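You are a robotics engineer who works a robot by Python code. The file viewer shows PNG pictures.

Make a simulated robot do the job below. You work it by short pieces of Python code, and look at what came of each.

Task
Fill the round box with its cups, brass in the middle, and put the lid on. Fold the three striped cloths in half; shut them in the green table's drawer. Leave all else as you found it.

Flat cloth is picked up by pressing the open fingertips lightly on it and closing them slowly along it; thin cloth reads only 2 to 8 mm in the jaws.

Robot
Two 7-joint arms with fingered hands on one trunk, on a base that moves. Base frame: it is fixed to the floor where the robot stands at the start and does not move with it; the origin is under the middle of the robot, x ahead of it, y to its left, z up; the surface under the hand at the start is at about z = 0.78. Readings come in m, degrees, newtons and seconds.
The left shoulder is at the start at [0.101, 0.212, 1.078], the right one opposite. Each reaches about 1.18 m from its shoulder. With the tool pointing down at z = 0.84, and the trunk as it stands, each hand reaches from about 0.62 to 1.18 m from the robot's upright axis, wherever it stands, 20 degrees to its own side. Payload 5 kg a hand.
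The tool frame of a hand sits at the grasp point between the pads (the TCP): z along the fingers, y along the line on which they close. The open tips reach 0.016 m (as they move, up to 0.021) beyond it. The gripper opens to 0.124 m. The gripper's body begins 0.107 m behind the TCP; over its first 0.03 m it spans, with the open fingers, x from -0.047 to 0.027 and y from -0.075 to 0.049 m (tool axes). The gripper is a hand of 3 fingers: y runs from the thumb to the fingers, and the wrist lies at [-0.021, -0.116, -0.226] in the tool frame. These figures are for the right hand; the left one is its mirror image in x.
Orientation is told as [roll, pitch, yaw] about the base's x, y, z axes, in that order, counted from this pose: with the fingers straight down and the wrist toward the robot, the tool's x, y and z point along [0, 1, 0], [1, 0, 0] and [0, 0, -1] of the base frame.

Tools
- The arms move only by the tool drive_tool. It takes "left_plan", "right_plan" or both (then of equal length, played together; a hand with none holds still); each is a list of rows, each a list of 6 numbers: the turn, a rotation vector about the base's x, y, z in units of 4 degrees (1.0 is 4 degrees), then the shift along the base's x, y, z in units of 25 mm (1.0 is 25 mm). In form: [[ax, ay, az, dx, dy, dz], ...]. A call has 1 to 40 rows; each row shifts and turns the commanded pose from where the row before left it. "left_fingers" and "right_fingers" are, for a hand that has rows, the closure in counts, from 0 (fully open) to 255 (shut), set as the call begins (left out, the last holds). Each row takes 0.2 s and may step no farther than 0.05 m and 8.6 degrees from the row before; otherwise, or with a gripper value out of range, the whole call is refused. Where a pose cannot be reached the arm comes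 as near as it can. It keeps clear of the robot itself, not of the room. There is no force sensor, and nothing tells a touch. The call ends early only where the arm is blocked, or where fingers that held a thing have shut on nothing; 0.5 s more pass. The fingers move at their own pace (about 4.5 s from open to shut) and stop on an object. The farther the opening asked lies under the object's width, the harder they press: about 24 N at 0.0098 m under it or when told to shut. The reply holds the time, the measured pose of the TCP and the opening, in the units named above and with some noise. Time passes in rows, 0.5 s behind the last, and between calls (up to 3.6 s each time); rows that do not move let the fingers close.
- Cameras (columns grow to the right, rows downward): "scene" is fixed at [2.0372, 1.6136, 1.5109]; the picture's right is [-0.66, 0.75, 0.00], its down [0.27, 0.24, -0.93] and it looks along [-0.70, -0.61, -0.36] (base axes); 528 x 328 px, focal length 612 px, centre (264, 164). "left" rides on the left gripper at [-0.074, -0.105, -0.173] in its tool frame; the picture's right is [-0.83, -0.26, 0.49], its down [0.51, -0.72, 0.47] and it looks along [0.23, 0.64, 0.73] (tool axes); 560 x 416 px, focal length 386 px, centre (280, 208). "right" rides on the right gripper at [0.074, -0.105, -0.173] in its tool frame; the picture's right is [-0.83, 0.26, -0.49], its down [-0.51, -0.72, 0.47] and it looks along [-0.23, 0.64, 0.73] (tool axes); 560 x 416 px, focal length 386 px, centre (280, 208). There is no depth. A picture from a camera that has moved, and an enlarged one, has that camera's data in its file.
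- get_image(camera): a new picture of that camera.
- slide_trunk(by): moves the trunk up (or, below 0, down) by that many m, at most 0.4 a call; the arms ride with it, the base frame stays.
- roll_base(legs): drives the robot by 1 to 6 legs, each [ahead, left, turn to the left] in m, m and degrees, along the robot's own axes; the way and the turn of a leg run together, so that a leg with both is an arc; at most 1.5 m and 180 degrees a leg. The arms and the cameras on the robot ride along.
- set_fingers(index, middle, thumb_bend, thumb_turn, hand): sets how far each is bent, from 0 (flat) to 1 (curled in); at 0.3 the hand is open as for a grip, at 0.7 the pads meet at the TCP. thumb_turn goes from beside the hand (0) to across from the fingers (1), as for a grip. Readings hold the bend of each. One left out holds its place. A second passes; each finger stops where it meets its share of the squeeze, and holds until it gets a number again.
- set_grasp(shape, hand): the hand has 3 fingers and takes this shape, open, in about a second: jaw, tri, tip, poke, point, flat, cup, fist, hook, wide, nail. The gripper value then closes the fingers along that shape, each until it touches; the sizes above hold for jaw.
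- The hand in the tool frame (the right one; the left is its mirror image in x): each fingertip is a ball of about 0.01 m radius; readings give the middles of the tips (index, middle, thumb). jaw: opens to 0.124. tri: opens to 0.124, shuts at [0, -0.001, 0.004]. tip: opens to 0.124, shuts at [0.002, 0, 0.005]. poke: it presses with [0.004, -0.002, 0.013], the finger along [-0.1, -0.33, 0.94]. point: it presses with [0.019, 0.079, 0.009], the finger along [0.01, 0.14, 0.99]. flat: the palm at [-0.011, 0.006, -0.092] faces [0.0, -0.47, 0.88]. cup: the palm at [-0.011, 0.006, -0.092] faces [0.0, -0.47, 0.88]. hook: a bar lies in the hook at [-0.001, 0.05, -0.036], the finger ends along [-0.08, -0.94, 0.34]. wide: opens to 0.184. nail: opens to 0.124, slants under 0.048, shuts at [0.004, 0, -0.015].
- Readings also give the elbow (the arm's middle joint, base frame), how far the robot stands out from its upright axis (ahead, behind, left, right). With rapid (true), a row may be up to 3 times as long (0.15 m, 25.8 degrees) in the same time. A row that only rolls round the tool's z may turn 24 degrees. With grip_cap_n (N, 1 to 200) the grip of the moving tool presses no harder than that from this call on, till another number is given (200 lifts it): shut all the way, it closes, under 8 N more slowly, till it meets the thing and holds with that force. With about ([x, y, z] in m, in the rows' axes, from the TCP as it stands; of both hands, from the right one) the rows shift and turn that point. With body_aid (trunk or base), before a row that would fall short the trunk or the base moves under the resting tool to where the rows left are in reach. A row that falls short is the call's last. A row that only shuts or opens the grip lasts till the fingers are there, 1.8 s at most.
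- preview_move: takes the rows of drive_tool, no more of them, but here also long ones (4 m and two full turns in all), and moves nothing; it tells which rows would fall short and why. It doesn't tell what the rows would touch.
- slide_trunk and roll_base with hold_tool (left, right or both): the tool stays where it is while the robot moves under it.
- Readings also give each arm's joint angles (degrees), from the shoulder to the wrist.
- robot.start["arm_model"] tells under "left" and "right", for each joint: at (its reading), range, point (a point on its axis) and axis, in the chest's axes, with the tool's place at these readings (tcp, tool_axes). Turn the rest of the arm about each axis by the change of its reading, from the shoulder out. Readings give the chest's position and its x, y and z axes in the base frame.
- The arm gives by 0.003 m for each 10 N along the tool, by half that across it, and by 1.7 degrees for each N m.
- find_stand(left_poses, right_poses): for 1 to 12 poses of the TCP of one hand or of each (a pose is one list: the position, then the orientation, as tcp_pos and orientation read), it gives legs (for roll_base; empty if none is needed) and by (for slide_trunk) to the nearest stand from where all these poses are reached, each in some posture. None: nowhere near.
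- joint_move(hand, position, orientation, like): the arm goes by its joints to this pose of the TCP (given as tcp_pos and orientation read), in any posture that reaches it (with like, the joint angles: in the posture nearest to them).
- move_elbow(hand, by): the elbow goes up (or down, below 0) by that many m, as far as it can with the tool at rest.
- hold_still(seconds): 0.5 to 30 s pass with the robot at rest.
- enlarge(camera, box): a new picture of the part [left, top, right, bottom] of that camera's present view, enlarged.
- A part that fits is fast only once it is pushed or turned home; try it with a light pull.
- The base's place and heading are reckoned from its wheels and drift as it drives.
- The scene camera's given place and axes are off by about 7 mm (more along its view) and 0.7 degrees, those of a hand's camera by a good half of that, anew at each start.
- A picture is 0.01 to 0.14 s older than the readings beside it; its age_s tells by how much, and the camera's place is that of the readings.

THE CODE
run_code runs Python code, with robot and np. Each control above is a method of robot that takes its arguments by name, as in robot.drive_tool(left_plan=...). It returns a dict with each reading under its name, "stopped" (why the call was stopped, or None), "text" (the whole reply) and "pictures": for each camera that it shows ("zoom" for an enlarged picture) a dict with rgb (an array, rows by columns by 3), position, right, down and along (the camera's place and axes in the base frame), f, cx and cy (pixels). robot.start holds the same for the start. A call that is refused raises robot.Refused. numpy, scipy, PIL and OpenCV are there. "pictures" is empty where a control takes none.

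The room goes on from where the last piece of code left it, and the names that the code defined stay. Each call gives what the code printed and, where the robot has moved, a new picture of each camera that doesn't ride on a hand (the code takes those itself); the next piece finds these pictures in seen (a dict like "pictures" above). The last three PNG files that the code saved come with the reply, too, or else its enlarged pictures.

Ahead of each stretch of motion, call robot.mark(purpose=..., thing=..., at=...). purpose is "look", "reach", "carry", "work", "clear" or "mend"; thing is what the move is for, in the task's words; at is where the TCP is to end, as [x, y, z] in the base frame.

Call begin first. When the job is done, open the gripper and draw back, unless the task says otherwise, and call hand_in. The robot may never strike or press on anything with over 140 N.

Request:
begin()

```text
The code runs in /workdir/runs/start0.
clock: 0.0
left_tcp_pos: [0.5449, 0.6303, 0.8997]
left_orientation: [0.3, -0.2, 0.1]
left_opening: 0.1236
left_shape: jaw
left_bend: [0.3, 0.3, 0.3, 0.97]
left_fingertips: [[-0.0086, 0.0711, 0.004], [0.0162, 0.0712, 0.0053], [0.0007, -0.0721, 0.0014]]
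left_joint angles: [26.3, 58.1, 45.7, 116.0, 68.1, -93.5, 1.8]
left_elbow: [0.0839, 0.632, 0.846]
right_tcp_pos: [0.7085, 0.0988, 0.8918]
right_orientation: [-0.2, 0.3, -0.5]
right_opening: 0.1236
right_shape: jaw
right_bend: [0.3, 0.3, 0.3, 0.97]
right_fingertips: [[0.0095, 0.0711, 0.004], [-0.0166, 0.0727, 0.0054], [0.0001, -0.0719, 0.0024]]
right_joint angles: [122.2, 21.8, -80.2, 112.2, -127.8, 97.7, -95.3]
right_elbow: [0.5572, -0.357, 1.0489]
trunk travel left (down, up): [-0.266, 0.297]
robot x, y, heading: [-0.0027, -0.0042, 0.1]
stands out: [0.8, 0.3, 0.73, 0.43]
chest position: [0.0847, -0.0002, 1.0895]
chest axes: [[0.8029, -0.0001, -0.5961], [0.0001, 1.0, 0.0], [0.5961, 0.0, 0.8029]]
at 0 s; pictures: scene
```

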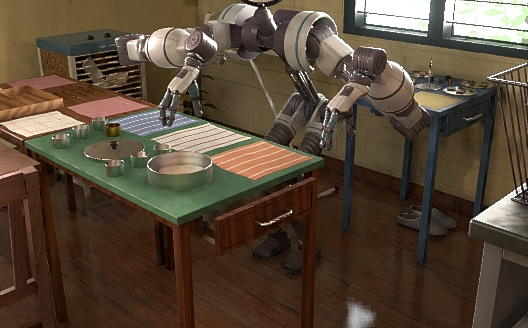

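```python
from PIL import Image
import json
print(robot.start.keys())
print(robot.start['arm_model'])
def save(p,name,s=1):
    im=Image.fromarray(np.asarray(p['rgb']).astype('uint8'))
    if s!=1: im=im.resize((int(im.width*s),int(im.height*s)),Image.LANCZOS)
    im.save(name)
r=robot.get_image(camera='left'); print(r['text']); L0=r['pictures']['left']; save(L0,'l.png',1.5)
r=robot.get_image(camera='right'); R0=r['pictures']['right']; save(R0,'r.png',1.5)
r=robot.enlarge(camera='scene',box=[0,80,340,290]); Z=r['pictures']['zoom']; save(Z,'z.png'); print({k:v for k,v in Z.items() if k!='rgb'}, Z['rgb'].shape)
```

```text
dict_keys(['stopped', 'text', 'clock', 'left_tcp_pos', 'left_orientation', 'left_opening', 'left_shape', 'left_bend', 'left_fingertips', 'left_joint angles', 'left_elbow', 'right_tcp_pos', 'right_orientation', 'right_opening', 'right_shape', 'right_bend', 'right_fingertips', 'right_joint angles', 'right_elbow', 'trunk travel left (down, up)', 'robot x, y, heading', 'stands out', 'chest position', 'chest axes', 'pictures', 'arm_model'])
{'left': {'at': [26.28, 58.12, 45.66, 116.03, 68.11, -93.54, 1.8], 'range': [[-66.0, 170.0], [-23.0, 147.0], [-147.0, 147.0], [2.0, 144.0], [-164.0, 164.0], [-115.0, 115.0], [-172.0, 172.0]], 'point': [[0.02, 0.1279, 0.0], [0.02, 0.2117, 0.0], [0.0536, 0.3336, -0.068], [0.1447, 0.6315, -0.1959], [0.1888, 0.6602, -0.0599], [0.2546, 0.6502, 0.2329], [0.3074, 0.6505, 0.2176]], 'axis': [[0.0, -1.0, 0.0], [0.8967, 0.0, 0.4427], [-0.2338, -0.8492, 0.4736], [0.904, -0.3691, -0.2155], [-0.2189, 0.0333, -0.9752], [-0.0037, -0.9994, -0.0333], [-0.9604, -0.0058, 0.2787]], 'slides': [False, False, False, False, False, False, False], 'tcp': [0.4825, 0.6303, 0.1217], 'tool_axes': [[-0.0051, 1.0, 0.0031], [0.8005, 0.0022, 0.5993], [0.5993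, 0.0055, -0.8005]]}, 'right': {'at': [122.22, 21.81, -80.21, 112.16, -127.81, 97.7, -95.25], 'range': [[-66.0, 170.0], [-23.0, 147.0], [-147.0, 147.0], [2.0, 144.0], [-164.0, 164.0], [-115.0, 115.0], [-172.0, 172.0]], 'point': [[0.02, -0.128, 0.0], [0.02, -0.2117, 0.0], [0.1327, -0.2651, 0.071], [0.4036, -0.3566, 0.249], [0.4195, -0.217, 0.288], [0.3915, 0.0795, 0.3263], [0.4441, 0.079, 0.3105]], 'axis': [[0.0, -1.0, 0.0], [0.5331, 0.0, -0.846], [0.7855, -0.3715, 0.495], [-0.5788, -0.1579, 0.8], [-0.0935, 0.9874, 0.1273], [-0.2851, 0.096, -0.9537], [0.9579, -0.008, -0.2871]], 'slides': [False, False, False, False, False, False, False], 'tcp': [0.6185, 0.099, 0.2132], 'tool_axes': [[0.0089, 1.0, 0.002], [0.8057, -0.0084, 0.5922], [0.5922, -0.0037, -0.8058]]}}
taken
{'position': array([2.0372, 1.6136, 1.5109]), 'right': array([-0.6569,  0.754 ,  0.    ]), 'down': array([ 0.271 ,  0.2361, -0.9332]), 'along': array([-0.7036, -0.613 , -0.3594]), 'f': 950.5, 'cx': 410.0, 'cy': 131.4, 'age_s': 0.082} (328, 528, 3)
at 0 s; pictures: l.png, r.png, z.png
```

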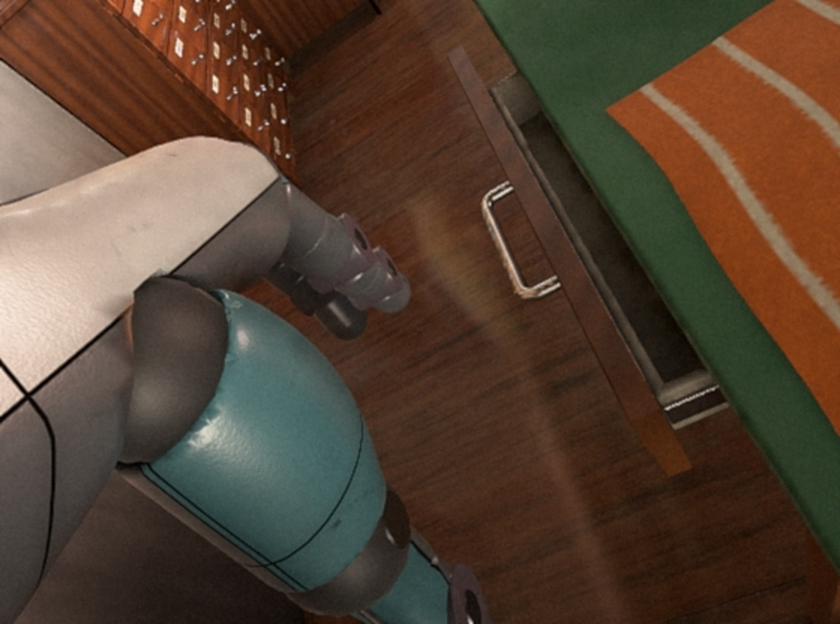

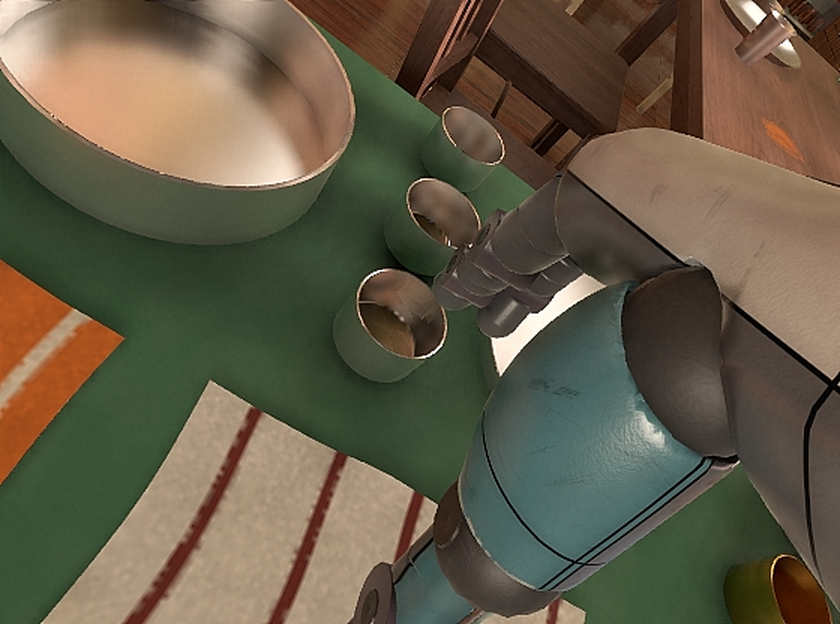

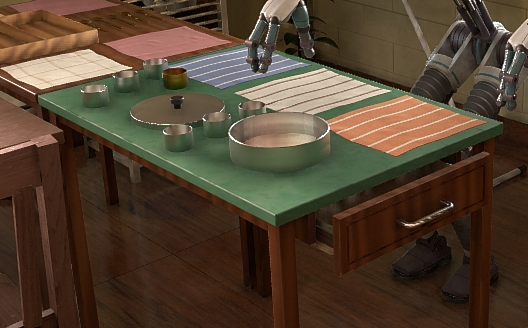

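```python
def zoom(cam,box,name=None,s=2):
    r=robot.enlarge(camera=cam,box=box); z=r['pictures']['zoom']
    if name: save(z,name,s)
    return z
def ray(p,u,v):
    d=np.array(p['along'])+(u-p['cx'])/p['f']*np.array(p['right'])+(v-p['cy'])/p['f']*np.array(p['down'])
    return np.array(p['position']),d/np.linalg.norm(d)
def hit(p,u,v,z):
    o,d=ray(p,u,v); return o+d*(z-o[2])/d[2]
def proj(p,X):
    X=np.asarray(X)-np.array(p['position']); a=X@np.array(p['along'])
    return np.stack([p['cx']+p['f']*(X@np.array(p['right']))/a, p['cy']+p['f']*(X@np.array(p['down']))/a],-1)
def tri(obs):
    A=np.zeros((3,3));b=np.zeros(3)
    for p,u,v in obs:
        o,d=ray(p,u,v);M=np.eye(3)-np.outer(d,d);A+=M;b+=M@o
    X=np.linalg.solve(A,b)
    return X,[np.linalg.norm(np.cross(X-ray(p,u,v)[0],ray(p,u,v)[1])) for p,u,v in obs]
Z1=zoom('scene',[40,105,152,175],'z1.png')
Z2=zoom('scene',[95,130,225,211],'z2.png')
Z3=zoom('scene',[195,150,335,260],'z3.png')
for z in (Z1,Z2,Z3): print(z['f'],z['cx'],z['cy'],z['rgb'].shape)
```

```text
2867.9 1051.2 276.5 (328, 528, 3)
2478.5 685.1 137.7 (328, 528, 3)
1825.0 261.0 41.7 (328, 528, 3)
at 0 s; pictures: z1.png, z2.png, z3.png
```

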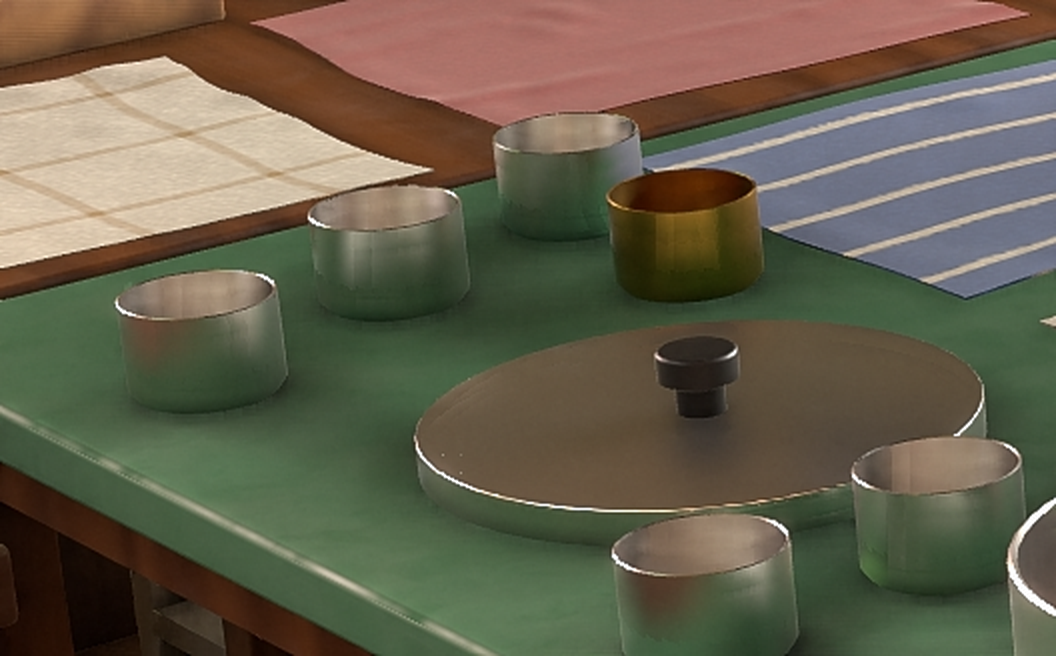

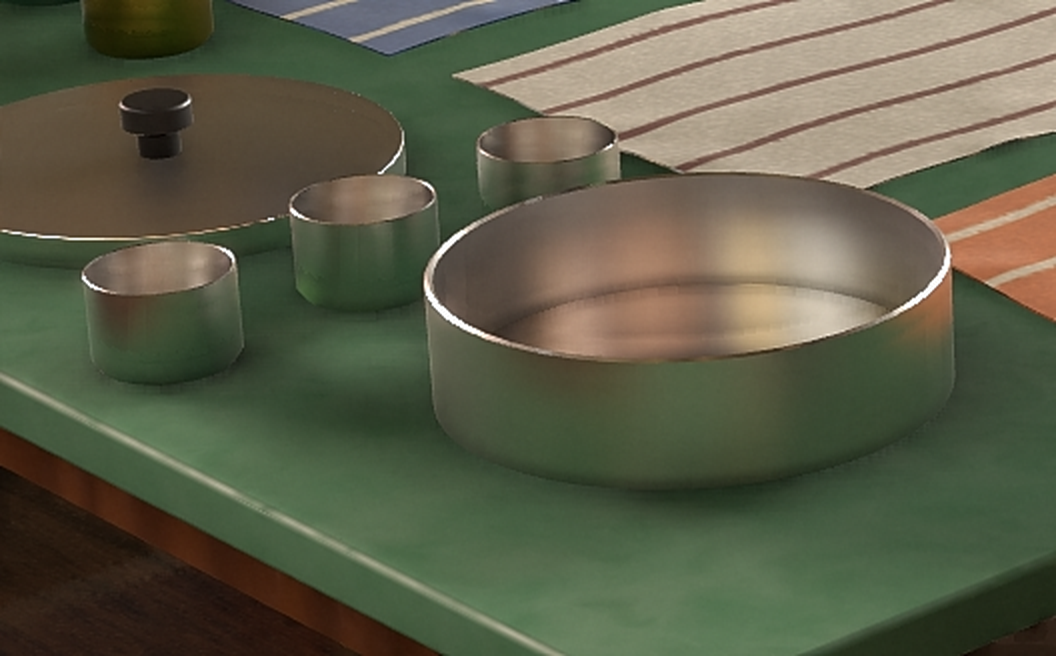

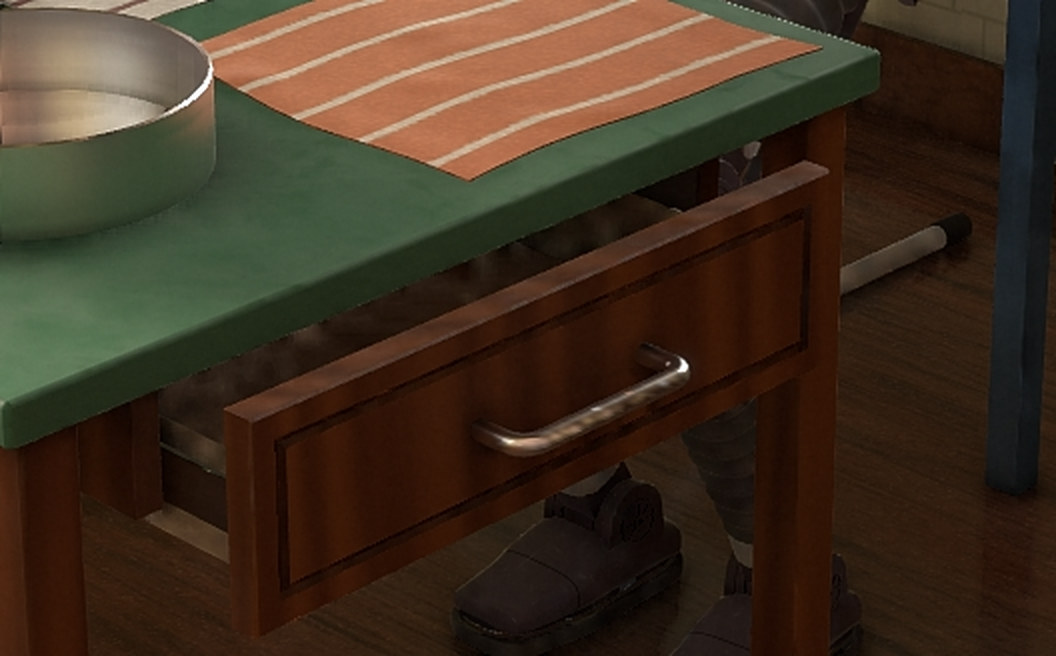

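```python
Z4=zoom('scene',[95,95,225,176],'z4.png')
Z5=zoom('scene',[195,115,335,202],'z5.png')
Z6=zoom('right',[0,0,380,280],'z6.png')
for z in (Z4,Z5,Z6): print(z['f'],z['cx'],z['cy'],z['rgb'].shape)
print({k:v for k,v in R0.items() if k!='rgb'})
print({k:v for k,v in L0.items() if k!='rgb'})
```

```text
2478.5 685.1 279.4 (328, 528, 3)
2307.5 260.2 184.7 (328, 528, 3)
568.3 412.6 306.5 (416, 560, 3)
{'position': array([0.6066, 0.1741, 1.0659]), 'right': array([ 0.2569, -0.831 ,  0.4934]), 'down': array([-0.7275, -0.5023, -0.4673]), 'along': array([ 0.6362, -0.2389, -0.7336]), 'f': 385.6, 'cx': 280.0, 'cy': 208.0, 'age_s': 0.089}
{'position': array([0.4393, 0.5553, 1.073 ]), 'right': array([-0.2573, -0.8273, -0.4993]), 'down': array([-0.7205,  0.5087, -0.4713]), 'along': array([ 0.644 ,  0.2385, -0.727 ]), 'f': 385.6, 'cx': 280.0, 'cy': 208.0, 'age_s': 0.077}
at 0 s; pictures: z4.png, z5.png, z6.png
```

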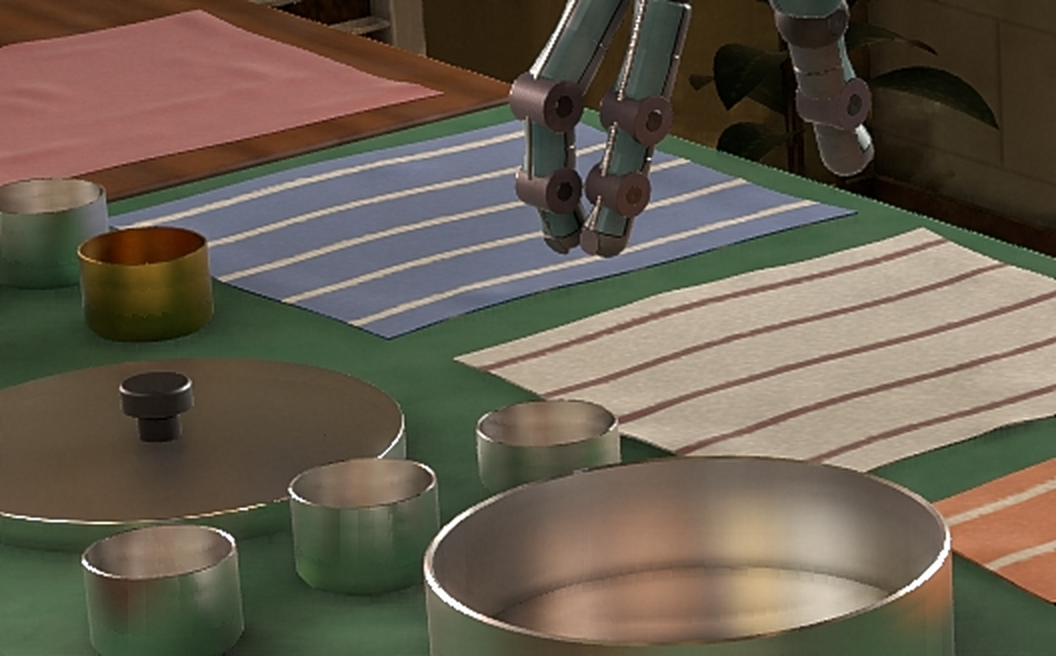

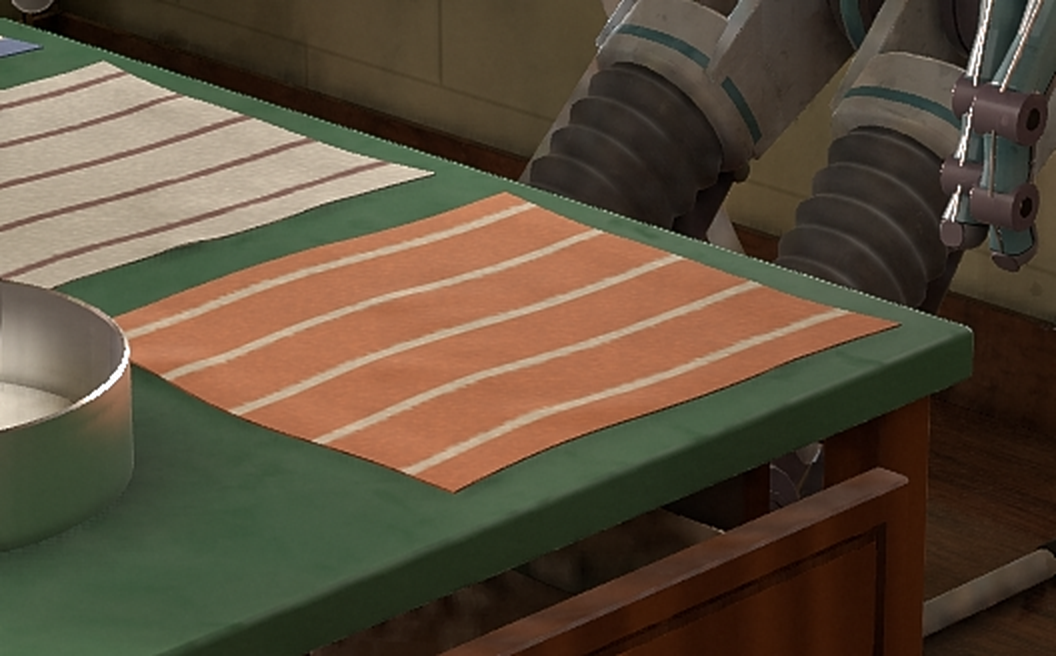

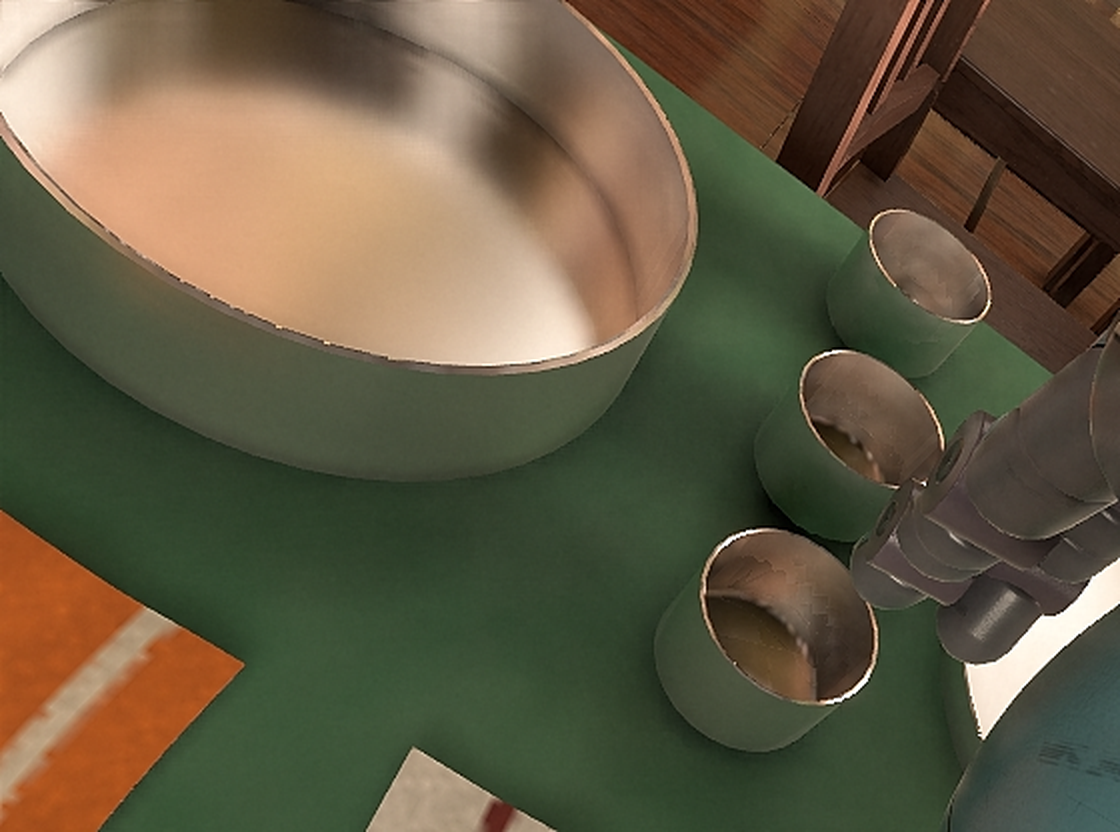

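```python
np.set_printoptions(precision=4,suppress=True)
print('orange FL',tri([(L0,607/1.5,107/1.5),(Z5,456/2,491/2)]))
# cup rim centres
print('A',tri([(Z6,790/2,616/2),(Z2,548/2,140/2)]))
print('B',tri([(Z6,872/2,419/2),(Z2,363/2,199/2)]))
print('C',tri([(Z6,930/2,265/2),(Z2,159/2,268/2)]))
for z in (0.78,):
  for n,p,u,v in [('or FL',Z5,456,491),('or NL',Z5,900,324),('or NR',Z5,504,192),('or FR',Z6,244,664),('cr FL',Z6,413,747),('cr NL',Z5,434,173),('cr NR',Z5,104,62),('cr FR',Z4,454,357),('bl FL',Z4,388,338),('bl NL',Z4,858,212),('bl FR',Z1,643,170),('bl NR',Z4,560,120),
     ('tab NL',Z5,970,328),('tab FL',Z3,5,405),('tab NR',Z4,530,100)]:
    print(n,hit(p,u/2,v/2,z))
  print('or FL left',hit(L0,607/1.5,107/1.5,z))
for n,p,u,v in [('D',Z1,196,294),('E',Z1,385,208),('F',Z1,566,133),('brass',Z1,682,190),('A',Z2,548,140),('B',Z2,363,199),('C',Z2,159,268)]:
    print(n,hit(p,u/2,v/2,0.82))
print('box',hit(Z2,688/2,268/2,0.84))
print('lid',hit(Z1,700/2,415/2,0.795))
```

```text
orange FL (array([0.7588, 0.4703, 0.7948]), [np.float64(0.004726669858570729), np.float64(0.004726669858570636)])
A (array([0.8098, 0.102 , 0.8285]), [np.float64(0.005090860756540319), np.float64(0.005090860756540143)])
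B (array([0.9032, 0.0994, 0.8274]), [np.float64(0.005130586163518106), np.float64(0.005130586163518272)])
C (array([1.0018, 0.0993, 0.8264]), [np.float64(0.0047539333132639505), np.float64(0.004753933313263817)])
or FL [0.729  0.4386 0.78  ]
or NL [0.4505 0.4589 0.78  ]
or NR [0.4294 0.2022 0.78  ]
or FR [0.7407 0.2205 0.78  ]
cr FL [0.7417 0.1751 0.78  ]
cr NL [0.4303 0.1568 0.78  ]
cr NR [ 0.4084 -0.0997  0.78  ]
cr FR [ 0.6882 -0.1192  0.78  ]
bl FL [ 0.6907 -0.1638  0.78  ]
bl NL [ 0.4102 -0.1444  0.78  ]
bl FR [ 0.6729 -0.4053  0.78  ]
bl NR [ 0.3994 -0.3857  0.78  ]
tab NL [0.4339 0.4858 0.78  ]
tab FL [1.0662 0.4567 0.78  ]
tab NR [ 0.3846 -0.428   0.78  ]
or FL left [0.7708 0.4703 0.78  ]
D [ 0.9538 -0.2903  0.82  ]
E [ 0.8452 -0.3296  0.82  ]
F [ 0.7376 -0.3619  0.82  ]
brass [ 0.7534 -0.2604  0.82  ]
A [0.7915 0.0731 0.82  ]
B [0.8872 0.072  0.82  ]
C [0.9883 0.0744 0.82  ]
box [0.8873 0.2697 0.84  ]
lid [ 0.8697 -0.0926  0.795 ]
at 0 s; pictures: none, as the robot has not moved
```

```python
from scipy.spatial.transform import Rotation as Rot
R_0=np.array([[0,1,0],[1,0,0],[0,0,-1]],float).T
def ori2R(o): return Rot.from_euler('xyz',o,degrees=True).as_matrix()@R_0
def R2ori(R): return Rot.from_matrix(R@R_0.T).as_euler('xyz',degrees=True)
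st=robot.start
S0=st['pictures']['scene']
def tips(r,h):
    return np.array(r[h+'_tcp_pos'])+np.array(r[h+'_fingertips'])@ori2R(r[h+'_orientation']).T
print(tips(st,'right'),proj(S0,tips(st,'right')))
print(tips(st,'left'),proj(S0,tips(st,'left')))
from PIL import ImageDraw
def show(p,name,s=2,pts=None,curves=None,grid=True,gamma=1.0):
    a=np.asarray(p['rgb']).astype(float)
    if gamma!=1: a=255*(a/255)**gamma
    im=Image.fromarray(a.astype('uint8')); im=im.resize((int(im.width*s),int(im.height*s)),Image.BICUBIC)
    d=ImageDraw.Draw(im)
    if pts is not None:
        for q in proj(p,np.array(pts).reshape(-1,3))*s:
            d.line([q[0]-5,q[1],q[0]+5,q[1]],fill=(255,0,255)); d.line([q[0],q[1]-5,q[0],q[1]+5],fill=(255,0,255))
    if curves is not None:
        for c in curves:
            for q in proj(p,c)*s: d.point([q[0],q[1]],fill=(0,255,255))
    if grid:
        for x in range(0,im.width,100): d.line([x,0,x,6],fill=(255,255,0)); d.text((x+2,6),str(x),fill=(255,255,0))
        for y in range(0,im.height,100): d.line([0,y,6,y],fill=(255,255,0)); d.text((8,y),str(y),fill=(255,255,0))
    im.save(name)
ZA=zoom('scene',[140,80,228,135]); show(ZA,'a.png',pts=tips(st,'right'),gamma=0.7)
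ZB=zoom('scene',[295,105,383,160]); show(ZB,'b.png',pts=tips(st,'left'),gamma=0.7)
ZC=zoom('right',[200,150,400,300]); show(ZC,'c.png',pts=tips(st,'right'),gamma=0.7)
```

```text
[[0.7797 0.1077 0.8874]
 [0.781  0.0815 0.8861]
 [0.6366 0.0995 0.8898]] [[170.8022 129.5127]
 [165.3537 128.4089]
 [200.5344 118.9106]]
[[0.616  0.6218 0.8959]
 [0.6161 0.6467 0.8947]
 [0.4728 0.6309 0.8981]] [[326.1783 148.8136]
 [332.9842 151.0396]
 [355.2345 137.2481]]
at 0 s; pictures: a.png, b.png, c.png
```

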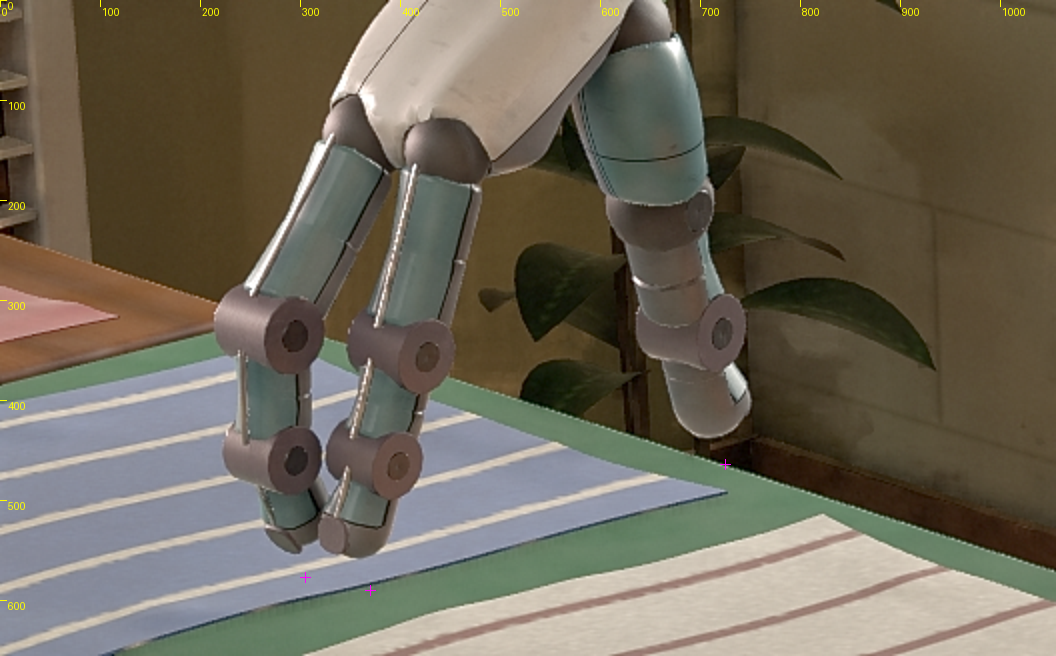

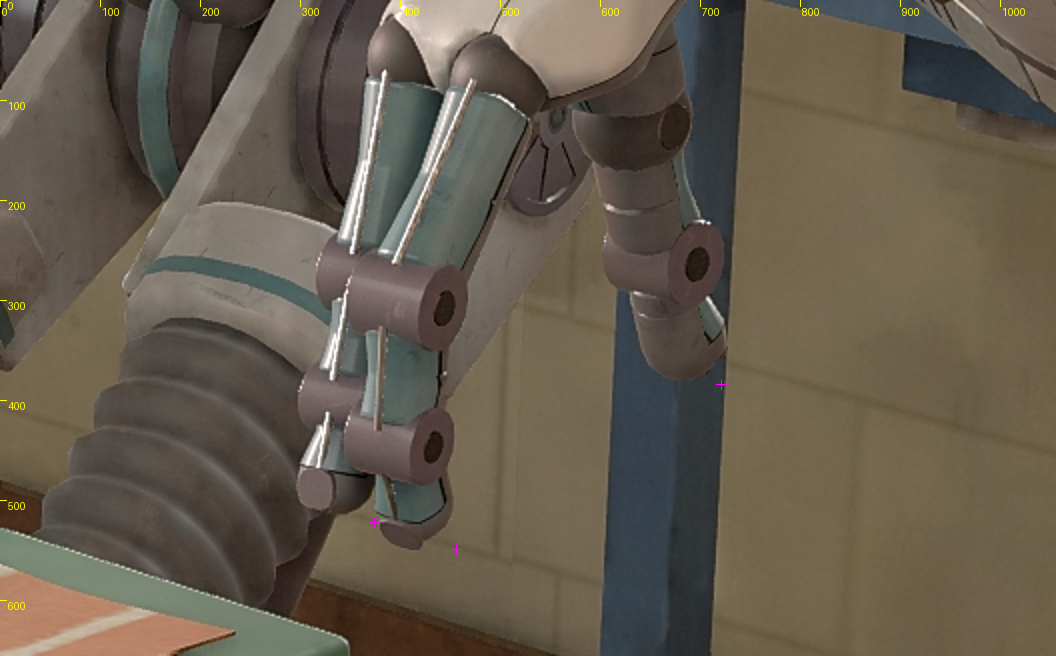

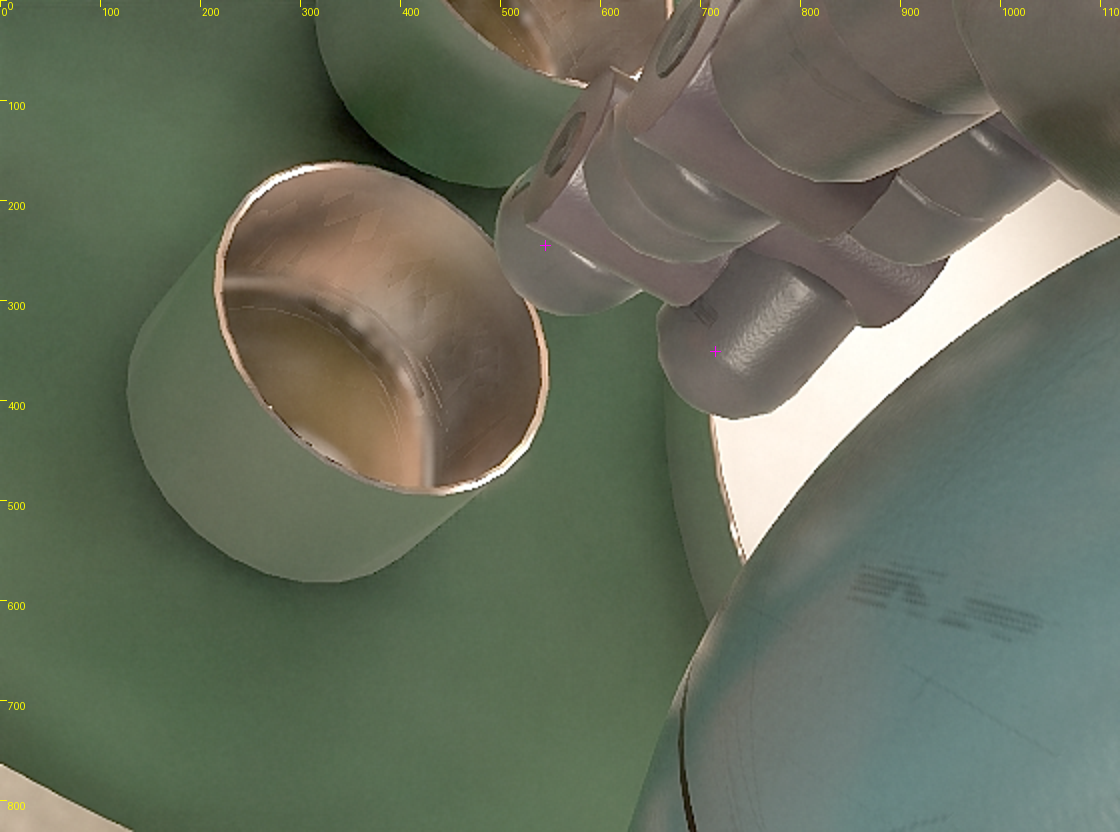

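```python
print(proj(ZC,tips(st,'right'))*2, {k:v for k,v in ZC.items() if k!='rgb'})
print(proj(ZA,tips(st,'right'))*2, proj(ZB,tips(st,'left'))*2)
ZD=zoom('left',[170,120,370,270]); show(ZD,'d.png',pts=tips(st,'left'),gamma=0.7); print(proj(ZD,tips(st,'left'))*2)
ZE=zoom('left',[280,20,560,330]); show(ZE,'e.png',gamma=0.6)
ZF=zoom('scene',[205,170,325,260]); show(ZF,'f.png',gamma=0.6)
```

```text
[[ 545.5026  245.9216]
 [ 715.3355  351.0781]
 [ 227.2754 1583.1003]] {'position': array([0.6066, 0.1741, 1.0659]), 'right': array([ 0.2569, -0.831 ,  0.4934]), 'down': array([-0.7275, -0.5023, -0.4673]), 'along': array([ 0.6362, -0.2389, -0.7336]), 'f': 1069.5, 'cx': 224.5, 'cy': 160.9, 'age_s': 0.089}
[[370.6783 590.4882]
 [305.6966 577.3231]
 [725.2782 464.0416]] [[374.9685 522.6801]
 [456.1386 549.2278]
 [721.5067 384.7434]]
[[ 515.2452  405.3024]
 [ 356.8973  513.2881]
 [ 823.1869 1729.1186]]
at 0 s; pictures: d.png, e.png, f.png
```

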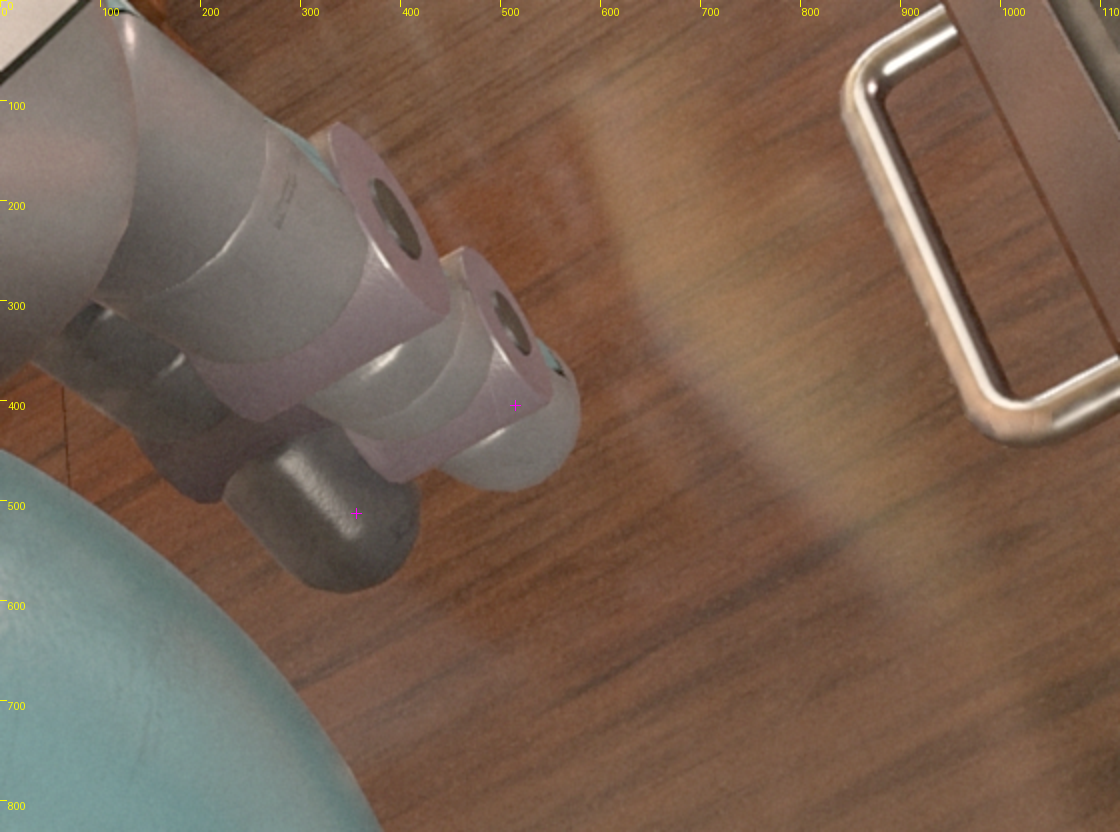

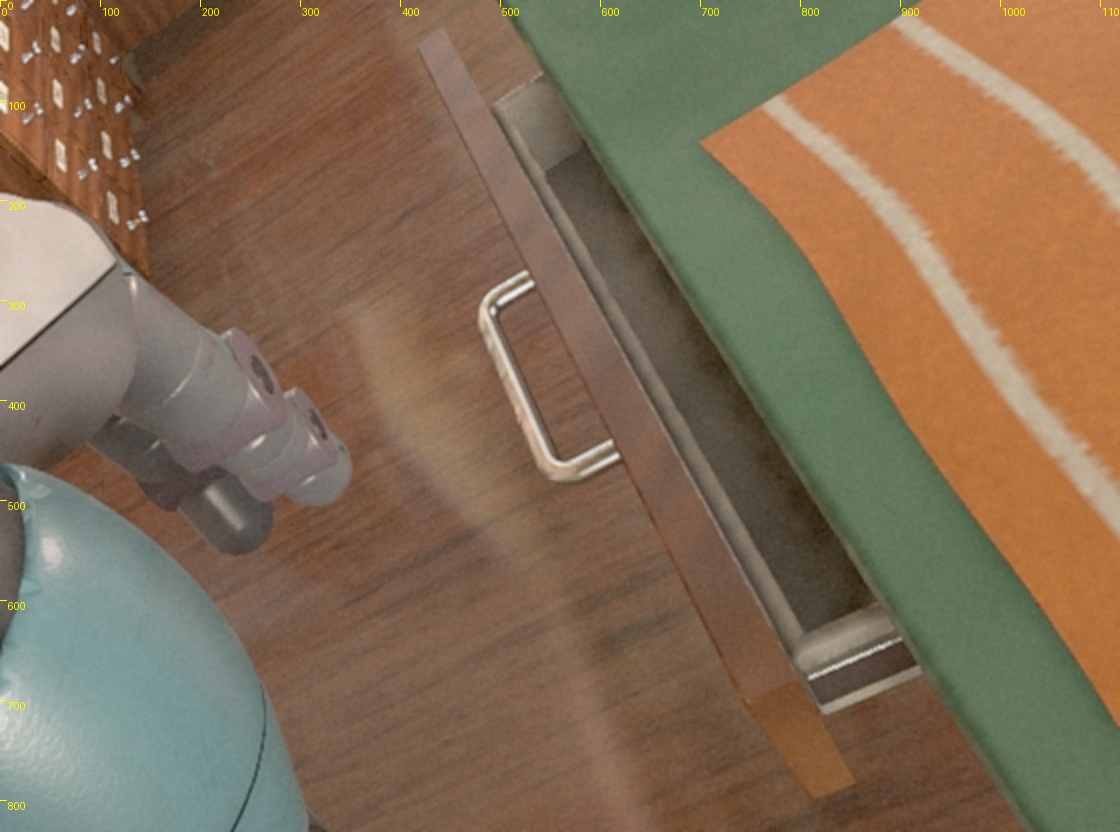

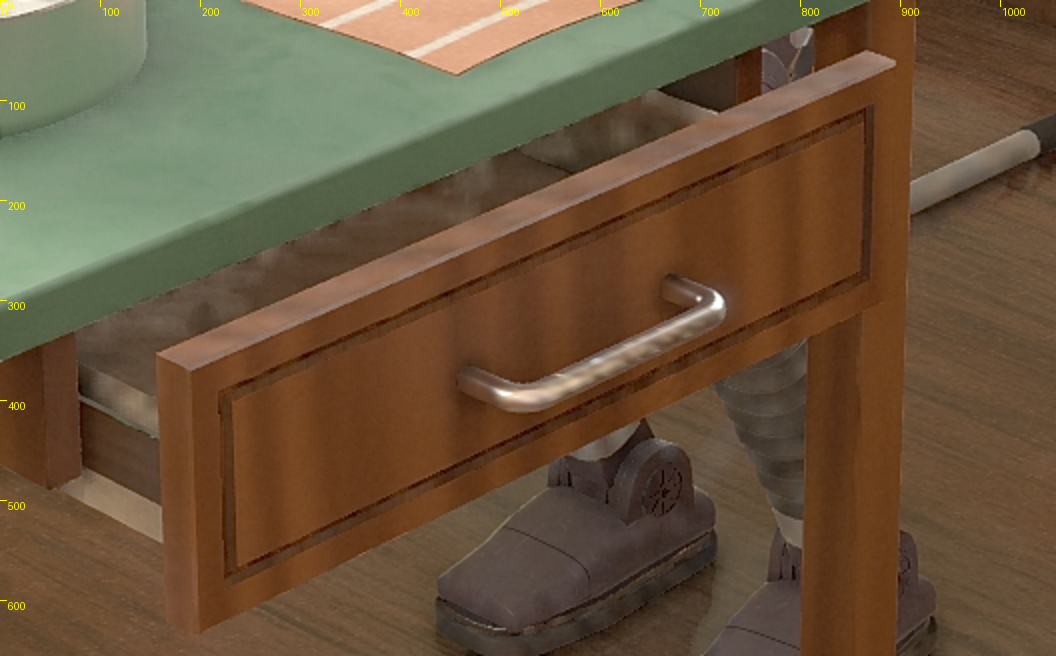

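```python
from scipy.optimize import least_squares
from scipy.ndimage import map_coordinates, gaussian_filter1d
class BA:
    def __init__(s):
        s.v={}; s.prior={}; s.obs=[]
    def add(s,name,val,sig=None,mean=None):
        s.v[name]=np.array(val,float)
        if sig is not None: s.prior[name]=(np.array(val if mean is None else mean,float),np.array(sig,float)*np.ones(len(s.v[name])))
    def cam(s,p,v=None):
        v=v or s.v
        Rm=np.array([p['right'],p['down'],p['along']],float).T
        U,_,Vt=np.linalg.svd(Rm); Rm=U@Vt
        m=v['cam_'+p['g']]
        pos=np.array(p['position'])+Rm@m[:3]; Rm=Rm@Rot.from_rotvec(m[3:]).as_matrix()
        if p.get('pose') is not None:
            e=v['pose_'+p['pose']]; pos=pos+e[:3]; Rm=Rot.from_rotvec(e[3:]).as_matrix()@Rm
        q=dict(p); q.update(position=pos,right=Rm[:,0],down=Rm[:,1],along=Rm[:,2]); return q
    def solve(s,free=None,verbose=False):
        names=[n for n in s.v if free is None or n in free]
        idx=np.cumsum([0]+[len(s.v[n]) for n in names])
        def un(x):
            v=dict(s.v)
            for i,n in enumerate(names): v[n]=x[idx[i]:idx[i+1]]
            return v
        def f(x):
            v=un(x); out=[(v[n]-s.prior[n][0])/s.prior[n][1] for n in names if n in s.prior]
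            cache={}
            def C(p):
                if id(p) not in cache: cache[id(p)]=s.cam(p,v)
                return cache[id(p)]
            out+= [np.ravel(o[1](v,C)) for o in s.obs]
            return np.concatenate(out)
        x0=np.concatenate([s.v[n] for n in names])
        r=least_squares(f,x0,loss='soft_l1',f_scale=2.0,x_scale=0.003,max_nfev=40)
        s.v=un(r.x)
        try:
            cov=np.linalg.inv(r.jac.T@r.jac); sd=np.sqrt(np.diag(cov)); s.sd={n:sd[idx[i]:idx[i+1]] for i,n in enumerate(names)}
        except Exception as e: s.sd={}
        if verbose:
            for o in s.obs:
                e=np.ravel(o[1](s.v,lambda p:s.cam(p))); print(o[0],len(e),'rms %.2f'%np.sqrt(np.mean(e**2)))
        return r.cost
    def pt(s,name,p,u,v_,sig=1.0,sc=2):
        uv=np.array([u,v_])/sc
        if name not in s.v: s.add(name,hit(p,uv[0],uv[1],0.75))
        def fn(v,C):
            X=v[name]
            if len(X)==2: X=np.r_[X,v['zt'][0]+0.002]
            return (proj(C(p),X)-uv)/sig
        s.obs.append((name+'@'+p['g'],fn))
    def known(s,tag,X,p,u,v_,sig=1.0,sc=2,pose=None,own=False):
        uv=np.array([u,v_])/sc; X=np.array(X)
        if own: p=dict(p); p['pose']=None
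        s.obs.append((tag,lambda v,C:(proj(C(p),X+(v['pose_'+pose][:3] if pose else 0))-uv)/sig))
    def circ(s,tag,get,p,uv,sig=1.0):
        uv=np.array(uv,float)
        def fn(v,C):
            c=get(v); q=C(p)
            def g(uu):
                d=q['along']+((uu[:,0]-q['cx'])/q['f'])[:,None]*q['right']+((uu[:,1]-q['cy'])/q['f'])[:,None]*q['down']
                X=q['position']+d*((c[2]-q['position'][2])/d[:,2])[:,None]
                return np.hypot(X[:,0]-c[0],X[:,1]-c[1])-c[3]
            g0=g(uv); gx=(g(uv+[0.1,0])-g0)/0.1; gy=(g(uv+[0,0.1])-g0)/0.1
            return g0/np.hypot(gx,gy)/sig
        s.obs.append((tag,fn))
def circle(c,n=240):
    t=np.linspace(0,2*np.pi,n,endpoint=False); return np.stack([c[0]+c[3]*np.cos(t),c[1]+c[3]*np.sin(t),np.full(n,c[2])],1)
ba=BA()
d2r=np.pi/180
ba.add('cam_scene',np.zeros(6),[.006,.006,.012,.6*d2r,.6*d2r,.6*d2r])
for g in('left','right'): ba.add('cam_'+g,np.zeros(6),[.003,.003,.004,.35*d2r,.35*d2r,.35*d2r])
def newpose(n,s=0.002): ba.add('pose_'+n,np.zeros(6),[s]*3+[.2*d2r]*3)
newpose('r0');newpose('l0')
for p in (S0,Z,Z1,Z2,Z3,Z4,Z5,ZA,ZB,ZF): p['g']='scene'
for p in (R0,Z6,ZC): p['g']='right';p['pose']='r0'
for p in (L0,ZD,ZE): p['g']='left';p['pose']='l0'
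ba.add('zt',[0.78],[0.01])
tr,tl=tips(st,'right'),tips(st,'left')
for X,uv in zip(tr,[(357,527),(293,521),(709,403)]): ba.known('rtip',X,ZA,*uv,sig=3,pose='r0')
for X,uv in zip(tl,[(340,482),(413,513),(682,339)]): ba.known('ltip',X,ZB,*uv,sig=3,pose='l0')
for X,uv in zip(tr,[(572,243),(730,345)]): ba.known('rtipown',X,ZC,*uv,sig=5,own=True)
for X,uv in zip(tl,[(508,420),(346,520)]): ba.known('ltipown',X,ZD,*uv,sig=5,own=True)
for n,a,b in [('d_of',(190,369),(417,46)),('d_if',(157,354),(443,27)),('d_on',(896,63),(748,703)),('d_in',(866,51),(797,680)),('h_f',(520,397),(487,310)),('h_n',(712,300),(560,470))]:
    sg=3 if n[0]=='h' else 1.2
    ba.pt(n,ZF,*a,sig=sg); ba.pt(n,ZE,*b,sig=sg)
for n,a,b in [('orFL',(458,74),(701,144)),('ors1',(410,53),(773,101)),('ors2',(322,26),(905,20))]:
    ba.add(n,[0.75,0.45]); ba.pt(n,ZF,*a,sig=1.2); ba.pt(n,ZE,*b,sig=1.2)
for n,a,b in [('crFR',(454,357),(585,610)),('crs1',(483,370),(553,598)),('crs4',(680,452),(341,456))]:
    ba.add(n,[0.72,0.0]); ba.pt(n,Z4,*a,sig=1.5); ba.pt(n,R0,*b,sig=1.2,sc=1.5)
ba.add('cup',[0.04,0.03],[0.01,0.01])   # height, radius
ba.add('boxd',[0.058,0.1],[0.02,0.02]); ba.add('lidd',[0.014,0.102],[0.01,0.02])
for n,xy in dict(A=(.81,.1),B=(.9,.1),C=(1,.1),D=(.98,-.26),E=(.87,-.3),F=(.76,-.33),G=(.78,-.23),box=(.91,.3),lid=(.9,-.06)).items(): ba.add(n,xy)
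def getc(n,bottom=False):
    k={'box':'boxd','lid':'lidd'}.get(n,'cup')
    return lambda v:(v[n][0],v[n][1],v['zt'][0]+(0.001 if bottom else v[k][0]),v[k][1])
man=[('A',ZC,[(330,161),(243,195),(215,275),(233,364),(297,441),(370,481),(440,495),(513,468),(549,385),(440,198)]),
('B',Z6,[(838,349),(800,385),(820,447),(880,485),(944,440),(905,380)]),
('C',Z6,[(893,209),(868,235),(890,287),(960,323),(992,297),(955,240)]),
('A',Z2,[(477,147),(550,115),(620,134),(545,165)]),
('B',Z2,[(289,206),(365,174),(438,193),(360,225)]),
('C',Z2,[(82,277),(162,241),(237,261),(158,296)]),
('D',Z1,[(114,303),(200,269),(277,285),(195,320)]),
('E',Z1,[(307,215),(390,185),(462,202),(385,231)]),
('F',Z1,[(493,139),(570,112),(639,127),(565,154)]),
('G',Z1,[(607,198),(685,168),(757,184),(680,214)]),
('box',Z2,[(424,285),(500,208),(690,172),(870,189),(952,250),(880,324),(680,363),(500,343)]),
('box',Z6,[(0,133),(130,257),(300,340),(480,376),(620,343),(698,215),(660,108),(572,0)]),
('lid',Z1,[(414,440),(500,363),(700,320),(900,333),(985,393),(800,500),(620,513),(470,491)])]
for n,p,uv in man: ba.circ('man_'+n+p['g'],getc(n),p,np.array(uv)/2,sig=1.5)
for n,p,uv in [('A',ZC,[(127,390),(150,480),(230,562),(320,583)]),('box',Z6,[(100,384),(250,456),(400,481),(530,460)]),('box',Z2,[(500,465),(680,491),(860,461)]),('lid',Z1,[(480,522),(600,541)]),('G',Z1,[(685,302)]),('D',Z1,[(200,413)])]:
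    ba.circ('manb_'+n+p['g'],getc(n,True),p,np.array(uv)/2,sig=2.5)
print(ba.solve(verbose=True))
for n in ba.v: print(n,ba.v[n],ba.sd[n])
```

```text
rtip 2 rms 0.65
rtip 2 rms 0.23
rtip 2 rms 0.36
ltip 2 rms 0.25
ltip 2 rms 0.93
ltip 2 rms 0.41
rtipown 2 rms 0.45
rtipown 2 rms 0.50
ltipown 2 rms 0.52
ltipown 2 rms 0.09
d_of@scene 2 rms 0.23
d_of@left 2 rms 0.31
d_if@scene 2 rms 0.04
d_if@left 2 rms 0.06
d_on@scene 2 rms 0.11
d_on@left 2 rms 0.08
d_in@scene 2 rms 0.34
d_in@left 2 rms 0.23
h_f@scene 2 rms 0.23
h_f@left 2 rms 0.29
h_n@scene 2 rms 0.13
h_n@left 2 rms 0.14
orFL@scene 2 rms 0.27
orFL@left 2 rms 0.32
ors1@scene 2 rms 0.74
ors1@left 2 rms 0.40
ors2@scene 2 rms 0.40
ors2@left 2 rms 0.46
crFR@scene 2 rms 0.34
crFR@right 2 rms 0.24
crs1@scene 2 rms 1.24
crs1@right 2 rms 0.82
crs4@scene 2 rms 0.43
crs4@right 2 rms 0.34
man_Aright 10 rms 0.74
man_Bright 6 rms 0.49
man_Cright 6 rms 0.52
man_Ascene 4 rms 0.62
man_Bscene 4 rms 0.23
man_Cscene 4 rms 0.09
man_Dscene 4 rms 0.26
man_Escene 4 rms 0.12
man_Fscene 4 rms 0.16
man_Gscene 4 rms 0.18
man_boxscene 8 rms 0.19
man_boxright 8 rms 0.59
man_lidscene 8 rms 0.51
manb_Aright 4 rms 0.95
manb_boxright 4 rms 0.80
manb_boxscene 3 rms 0.26
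manb_lidscene 2 rms 0.08
manb_Gscene 1 rms 0.13
manb_Dscene 1 rms 0.02
22.79698483706683
cam_scene [-0.0013 -0.0029 -0.0173 -0.009   0.004   0.0023] [0.0052 0.0043 0.009  0.0022 0.0026 0.0029]
cam_left [ 0.0006 -0.0019  0.0008 -0.0033  0.0024 -0.0011] [0.0016 0.0014 0.0027 0.0047 0.0053 0.0049]
cam_right [-0.0016  0.0006  0.0012  0.0011 -0.0029 -0.0008] [0.0015 0.0014 0.002  0.0046 0.0049 0.0041]
pose_r0 [-0.0005  0.0012  0.0026  0.0008 -0.0007  0.0014] [0.0018 0.002  0.0021 0.0031 0.0029 0.0033]
pose_l0 [ 0.0002 -0.0012 -0.0035 -0.0009  0.0029  0.0006] [0.0018 0.0019 0.0021 0.0032 0.0035 0.0032]
zt [0.7808] [0.0022]
d_of [0.9866 0.5387 0.7538] [0.0032 0.0027 0.0026]
d_if [0.9865 0.5213 0.7543] [0.0031 0.0027 0.0026]
d_on [0.5692 0.5627 0.752 ] [0.0024 0.0021 0.0025]
d_in [0.5686 0.5465 0.753 ] [0.0024 0.0021 0.0025]
h_f [0.8388 0.5773 0.6967] [0.0039 0.0033 0.0034]
h_n [0.7233 0.5834 0.6994] [0.0035 0.003  0.0033]
orFL [0.7588 0.4724] [0.0024 0.0021]
ors1 [0.7568 0.4435] [0.0024 0.0021]
ors2 [0.7562 0.3928] [0.0024 0.0022]
crFR [ 0.7204 -0.0719] [0.0025 0.0033]
crs1 [ 0.7196 -0.0494] [0.0025 0.0032]
crs4 [0.7365 0.0996] [0.0023 0.0025]
cup [0.0379 0.0292] [0.0006 0.0002]
boxd [0.0513 0.0997] [0.0008 0.0006]
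lidd [0.0121 0.1028] [0.0015 0.0009]
A [0.8146 0.1062] [0.0021 0.0023]
B [0.9081 0.1043] [0.0024 0.0025]
C [1.0068 0.1044] [0.0027 0.0026]
D [ 0.9745 -0.2514] [0.0038 0.0053]
E [ 0.8684 -0.2876] [0.0039 0.0054]
F [ 0.7635 -0.3164] [0.004  0.0056]
G [ 0.779  -0.2173] [0.0035 0.0048]
box [0.8914 0.2811] [0.0022 0.0021]
lid [ 0.8872 -0.0612] [0.0037 0.005 ]
at 0 s; pictures: none, as the robot has not moved
```

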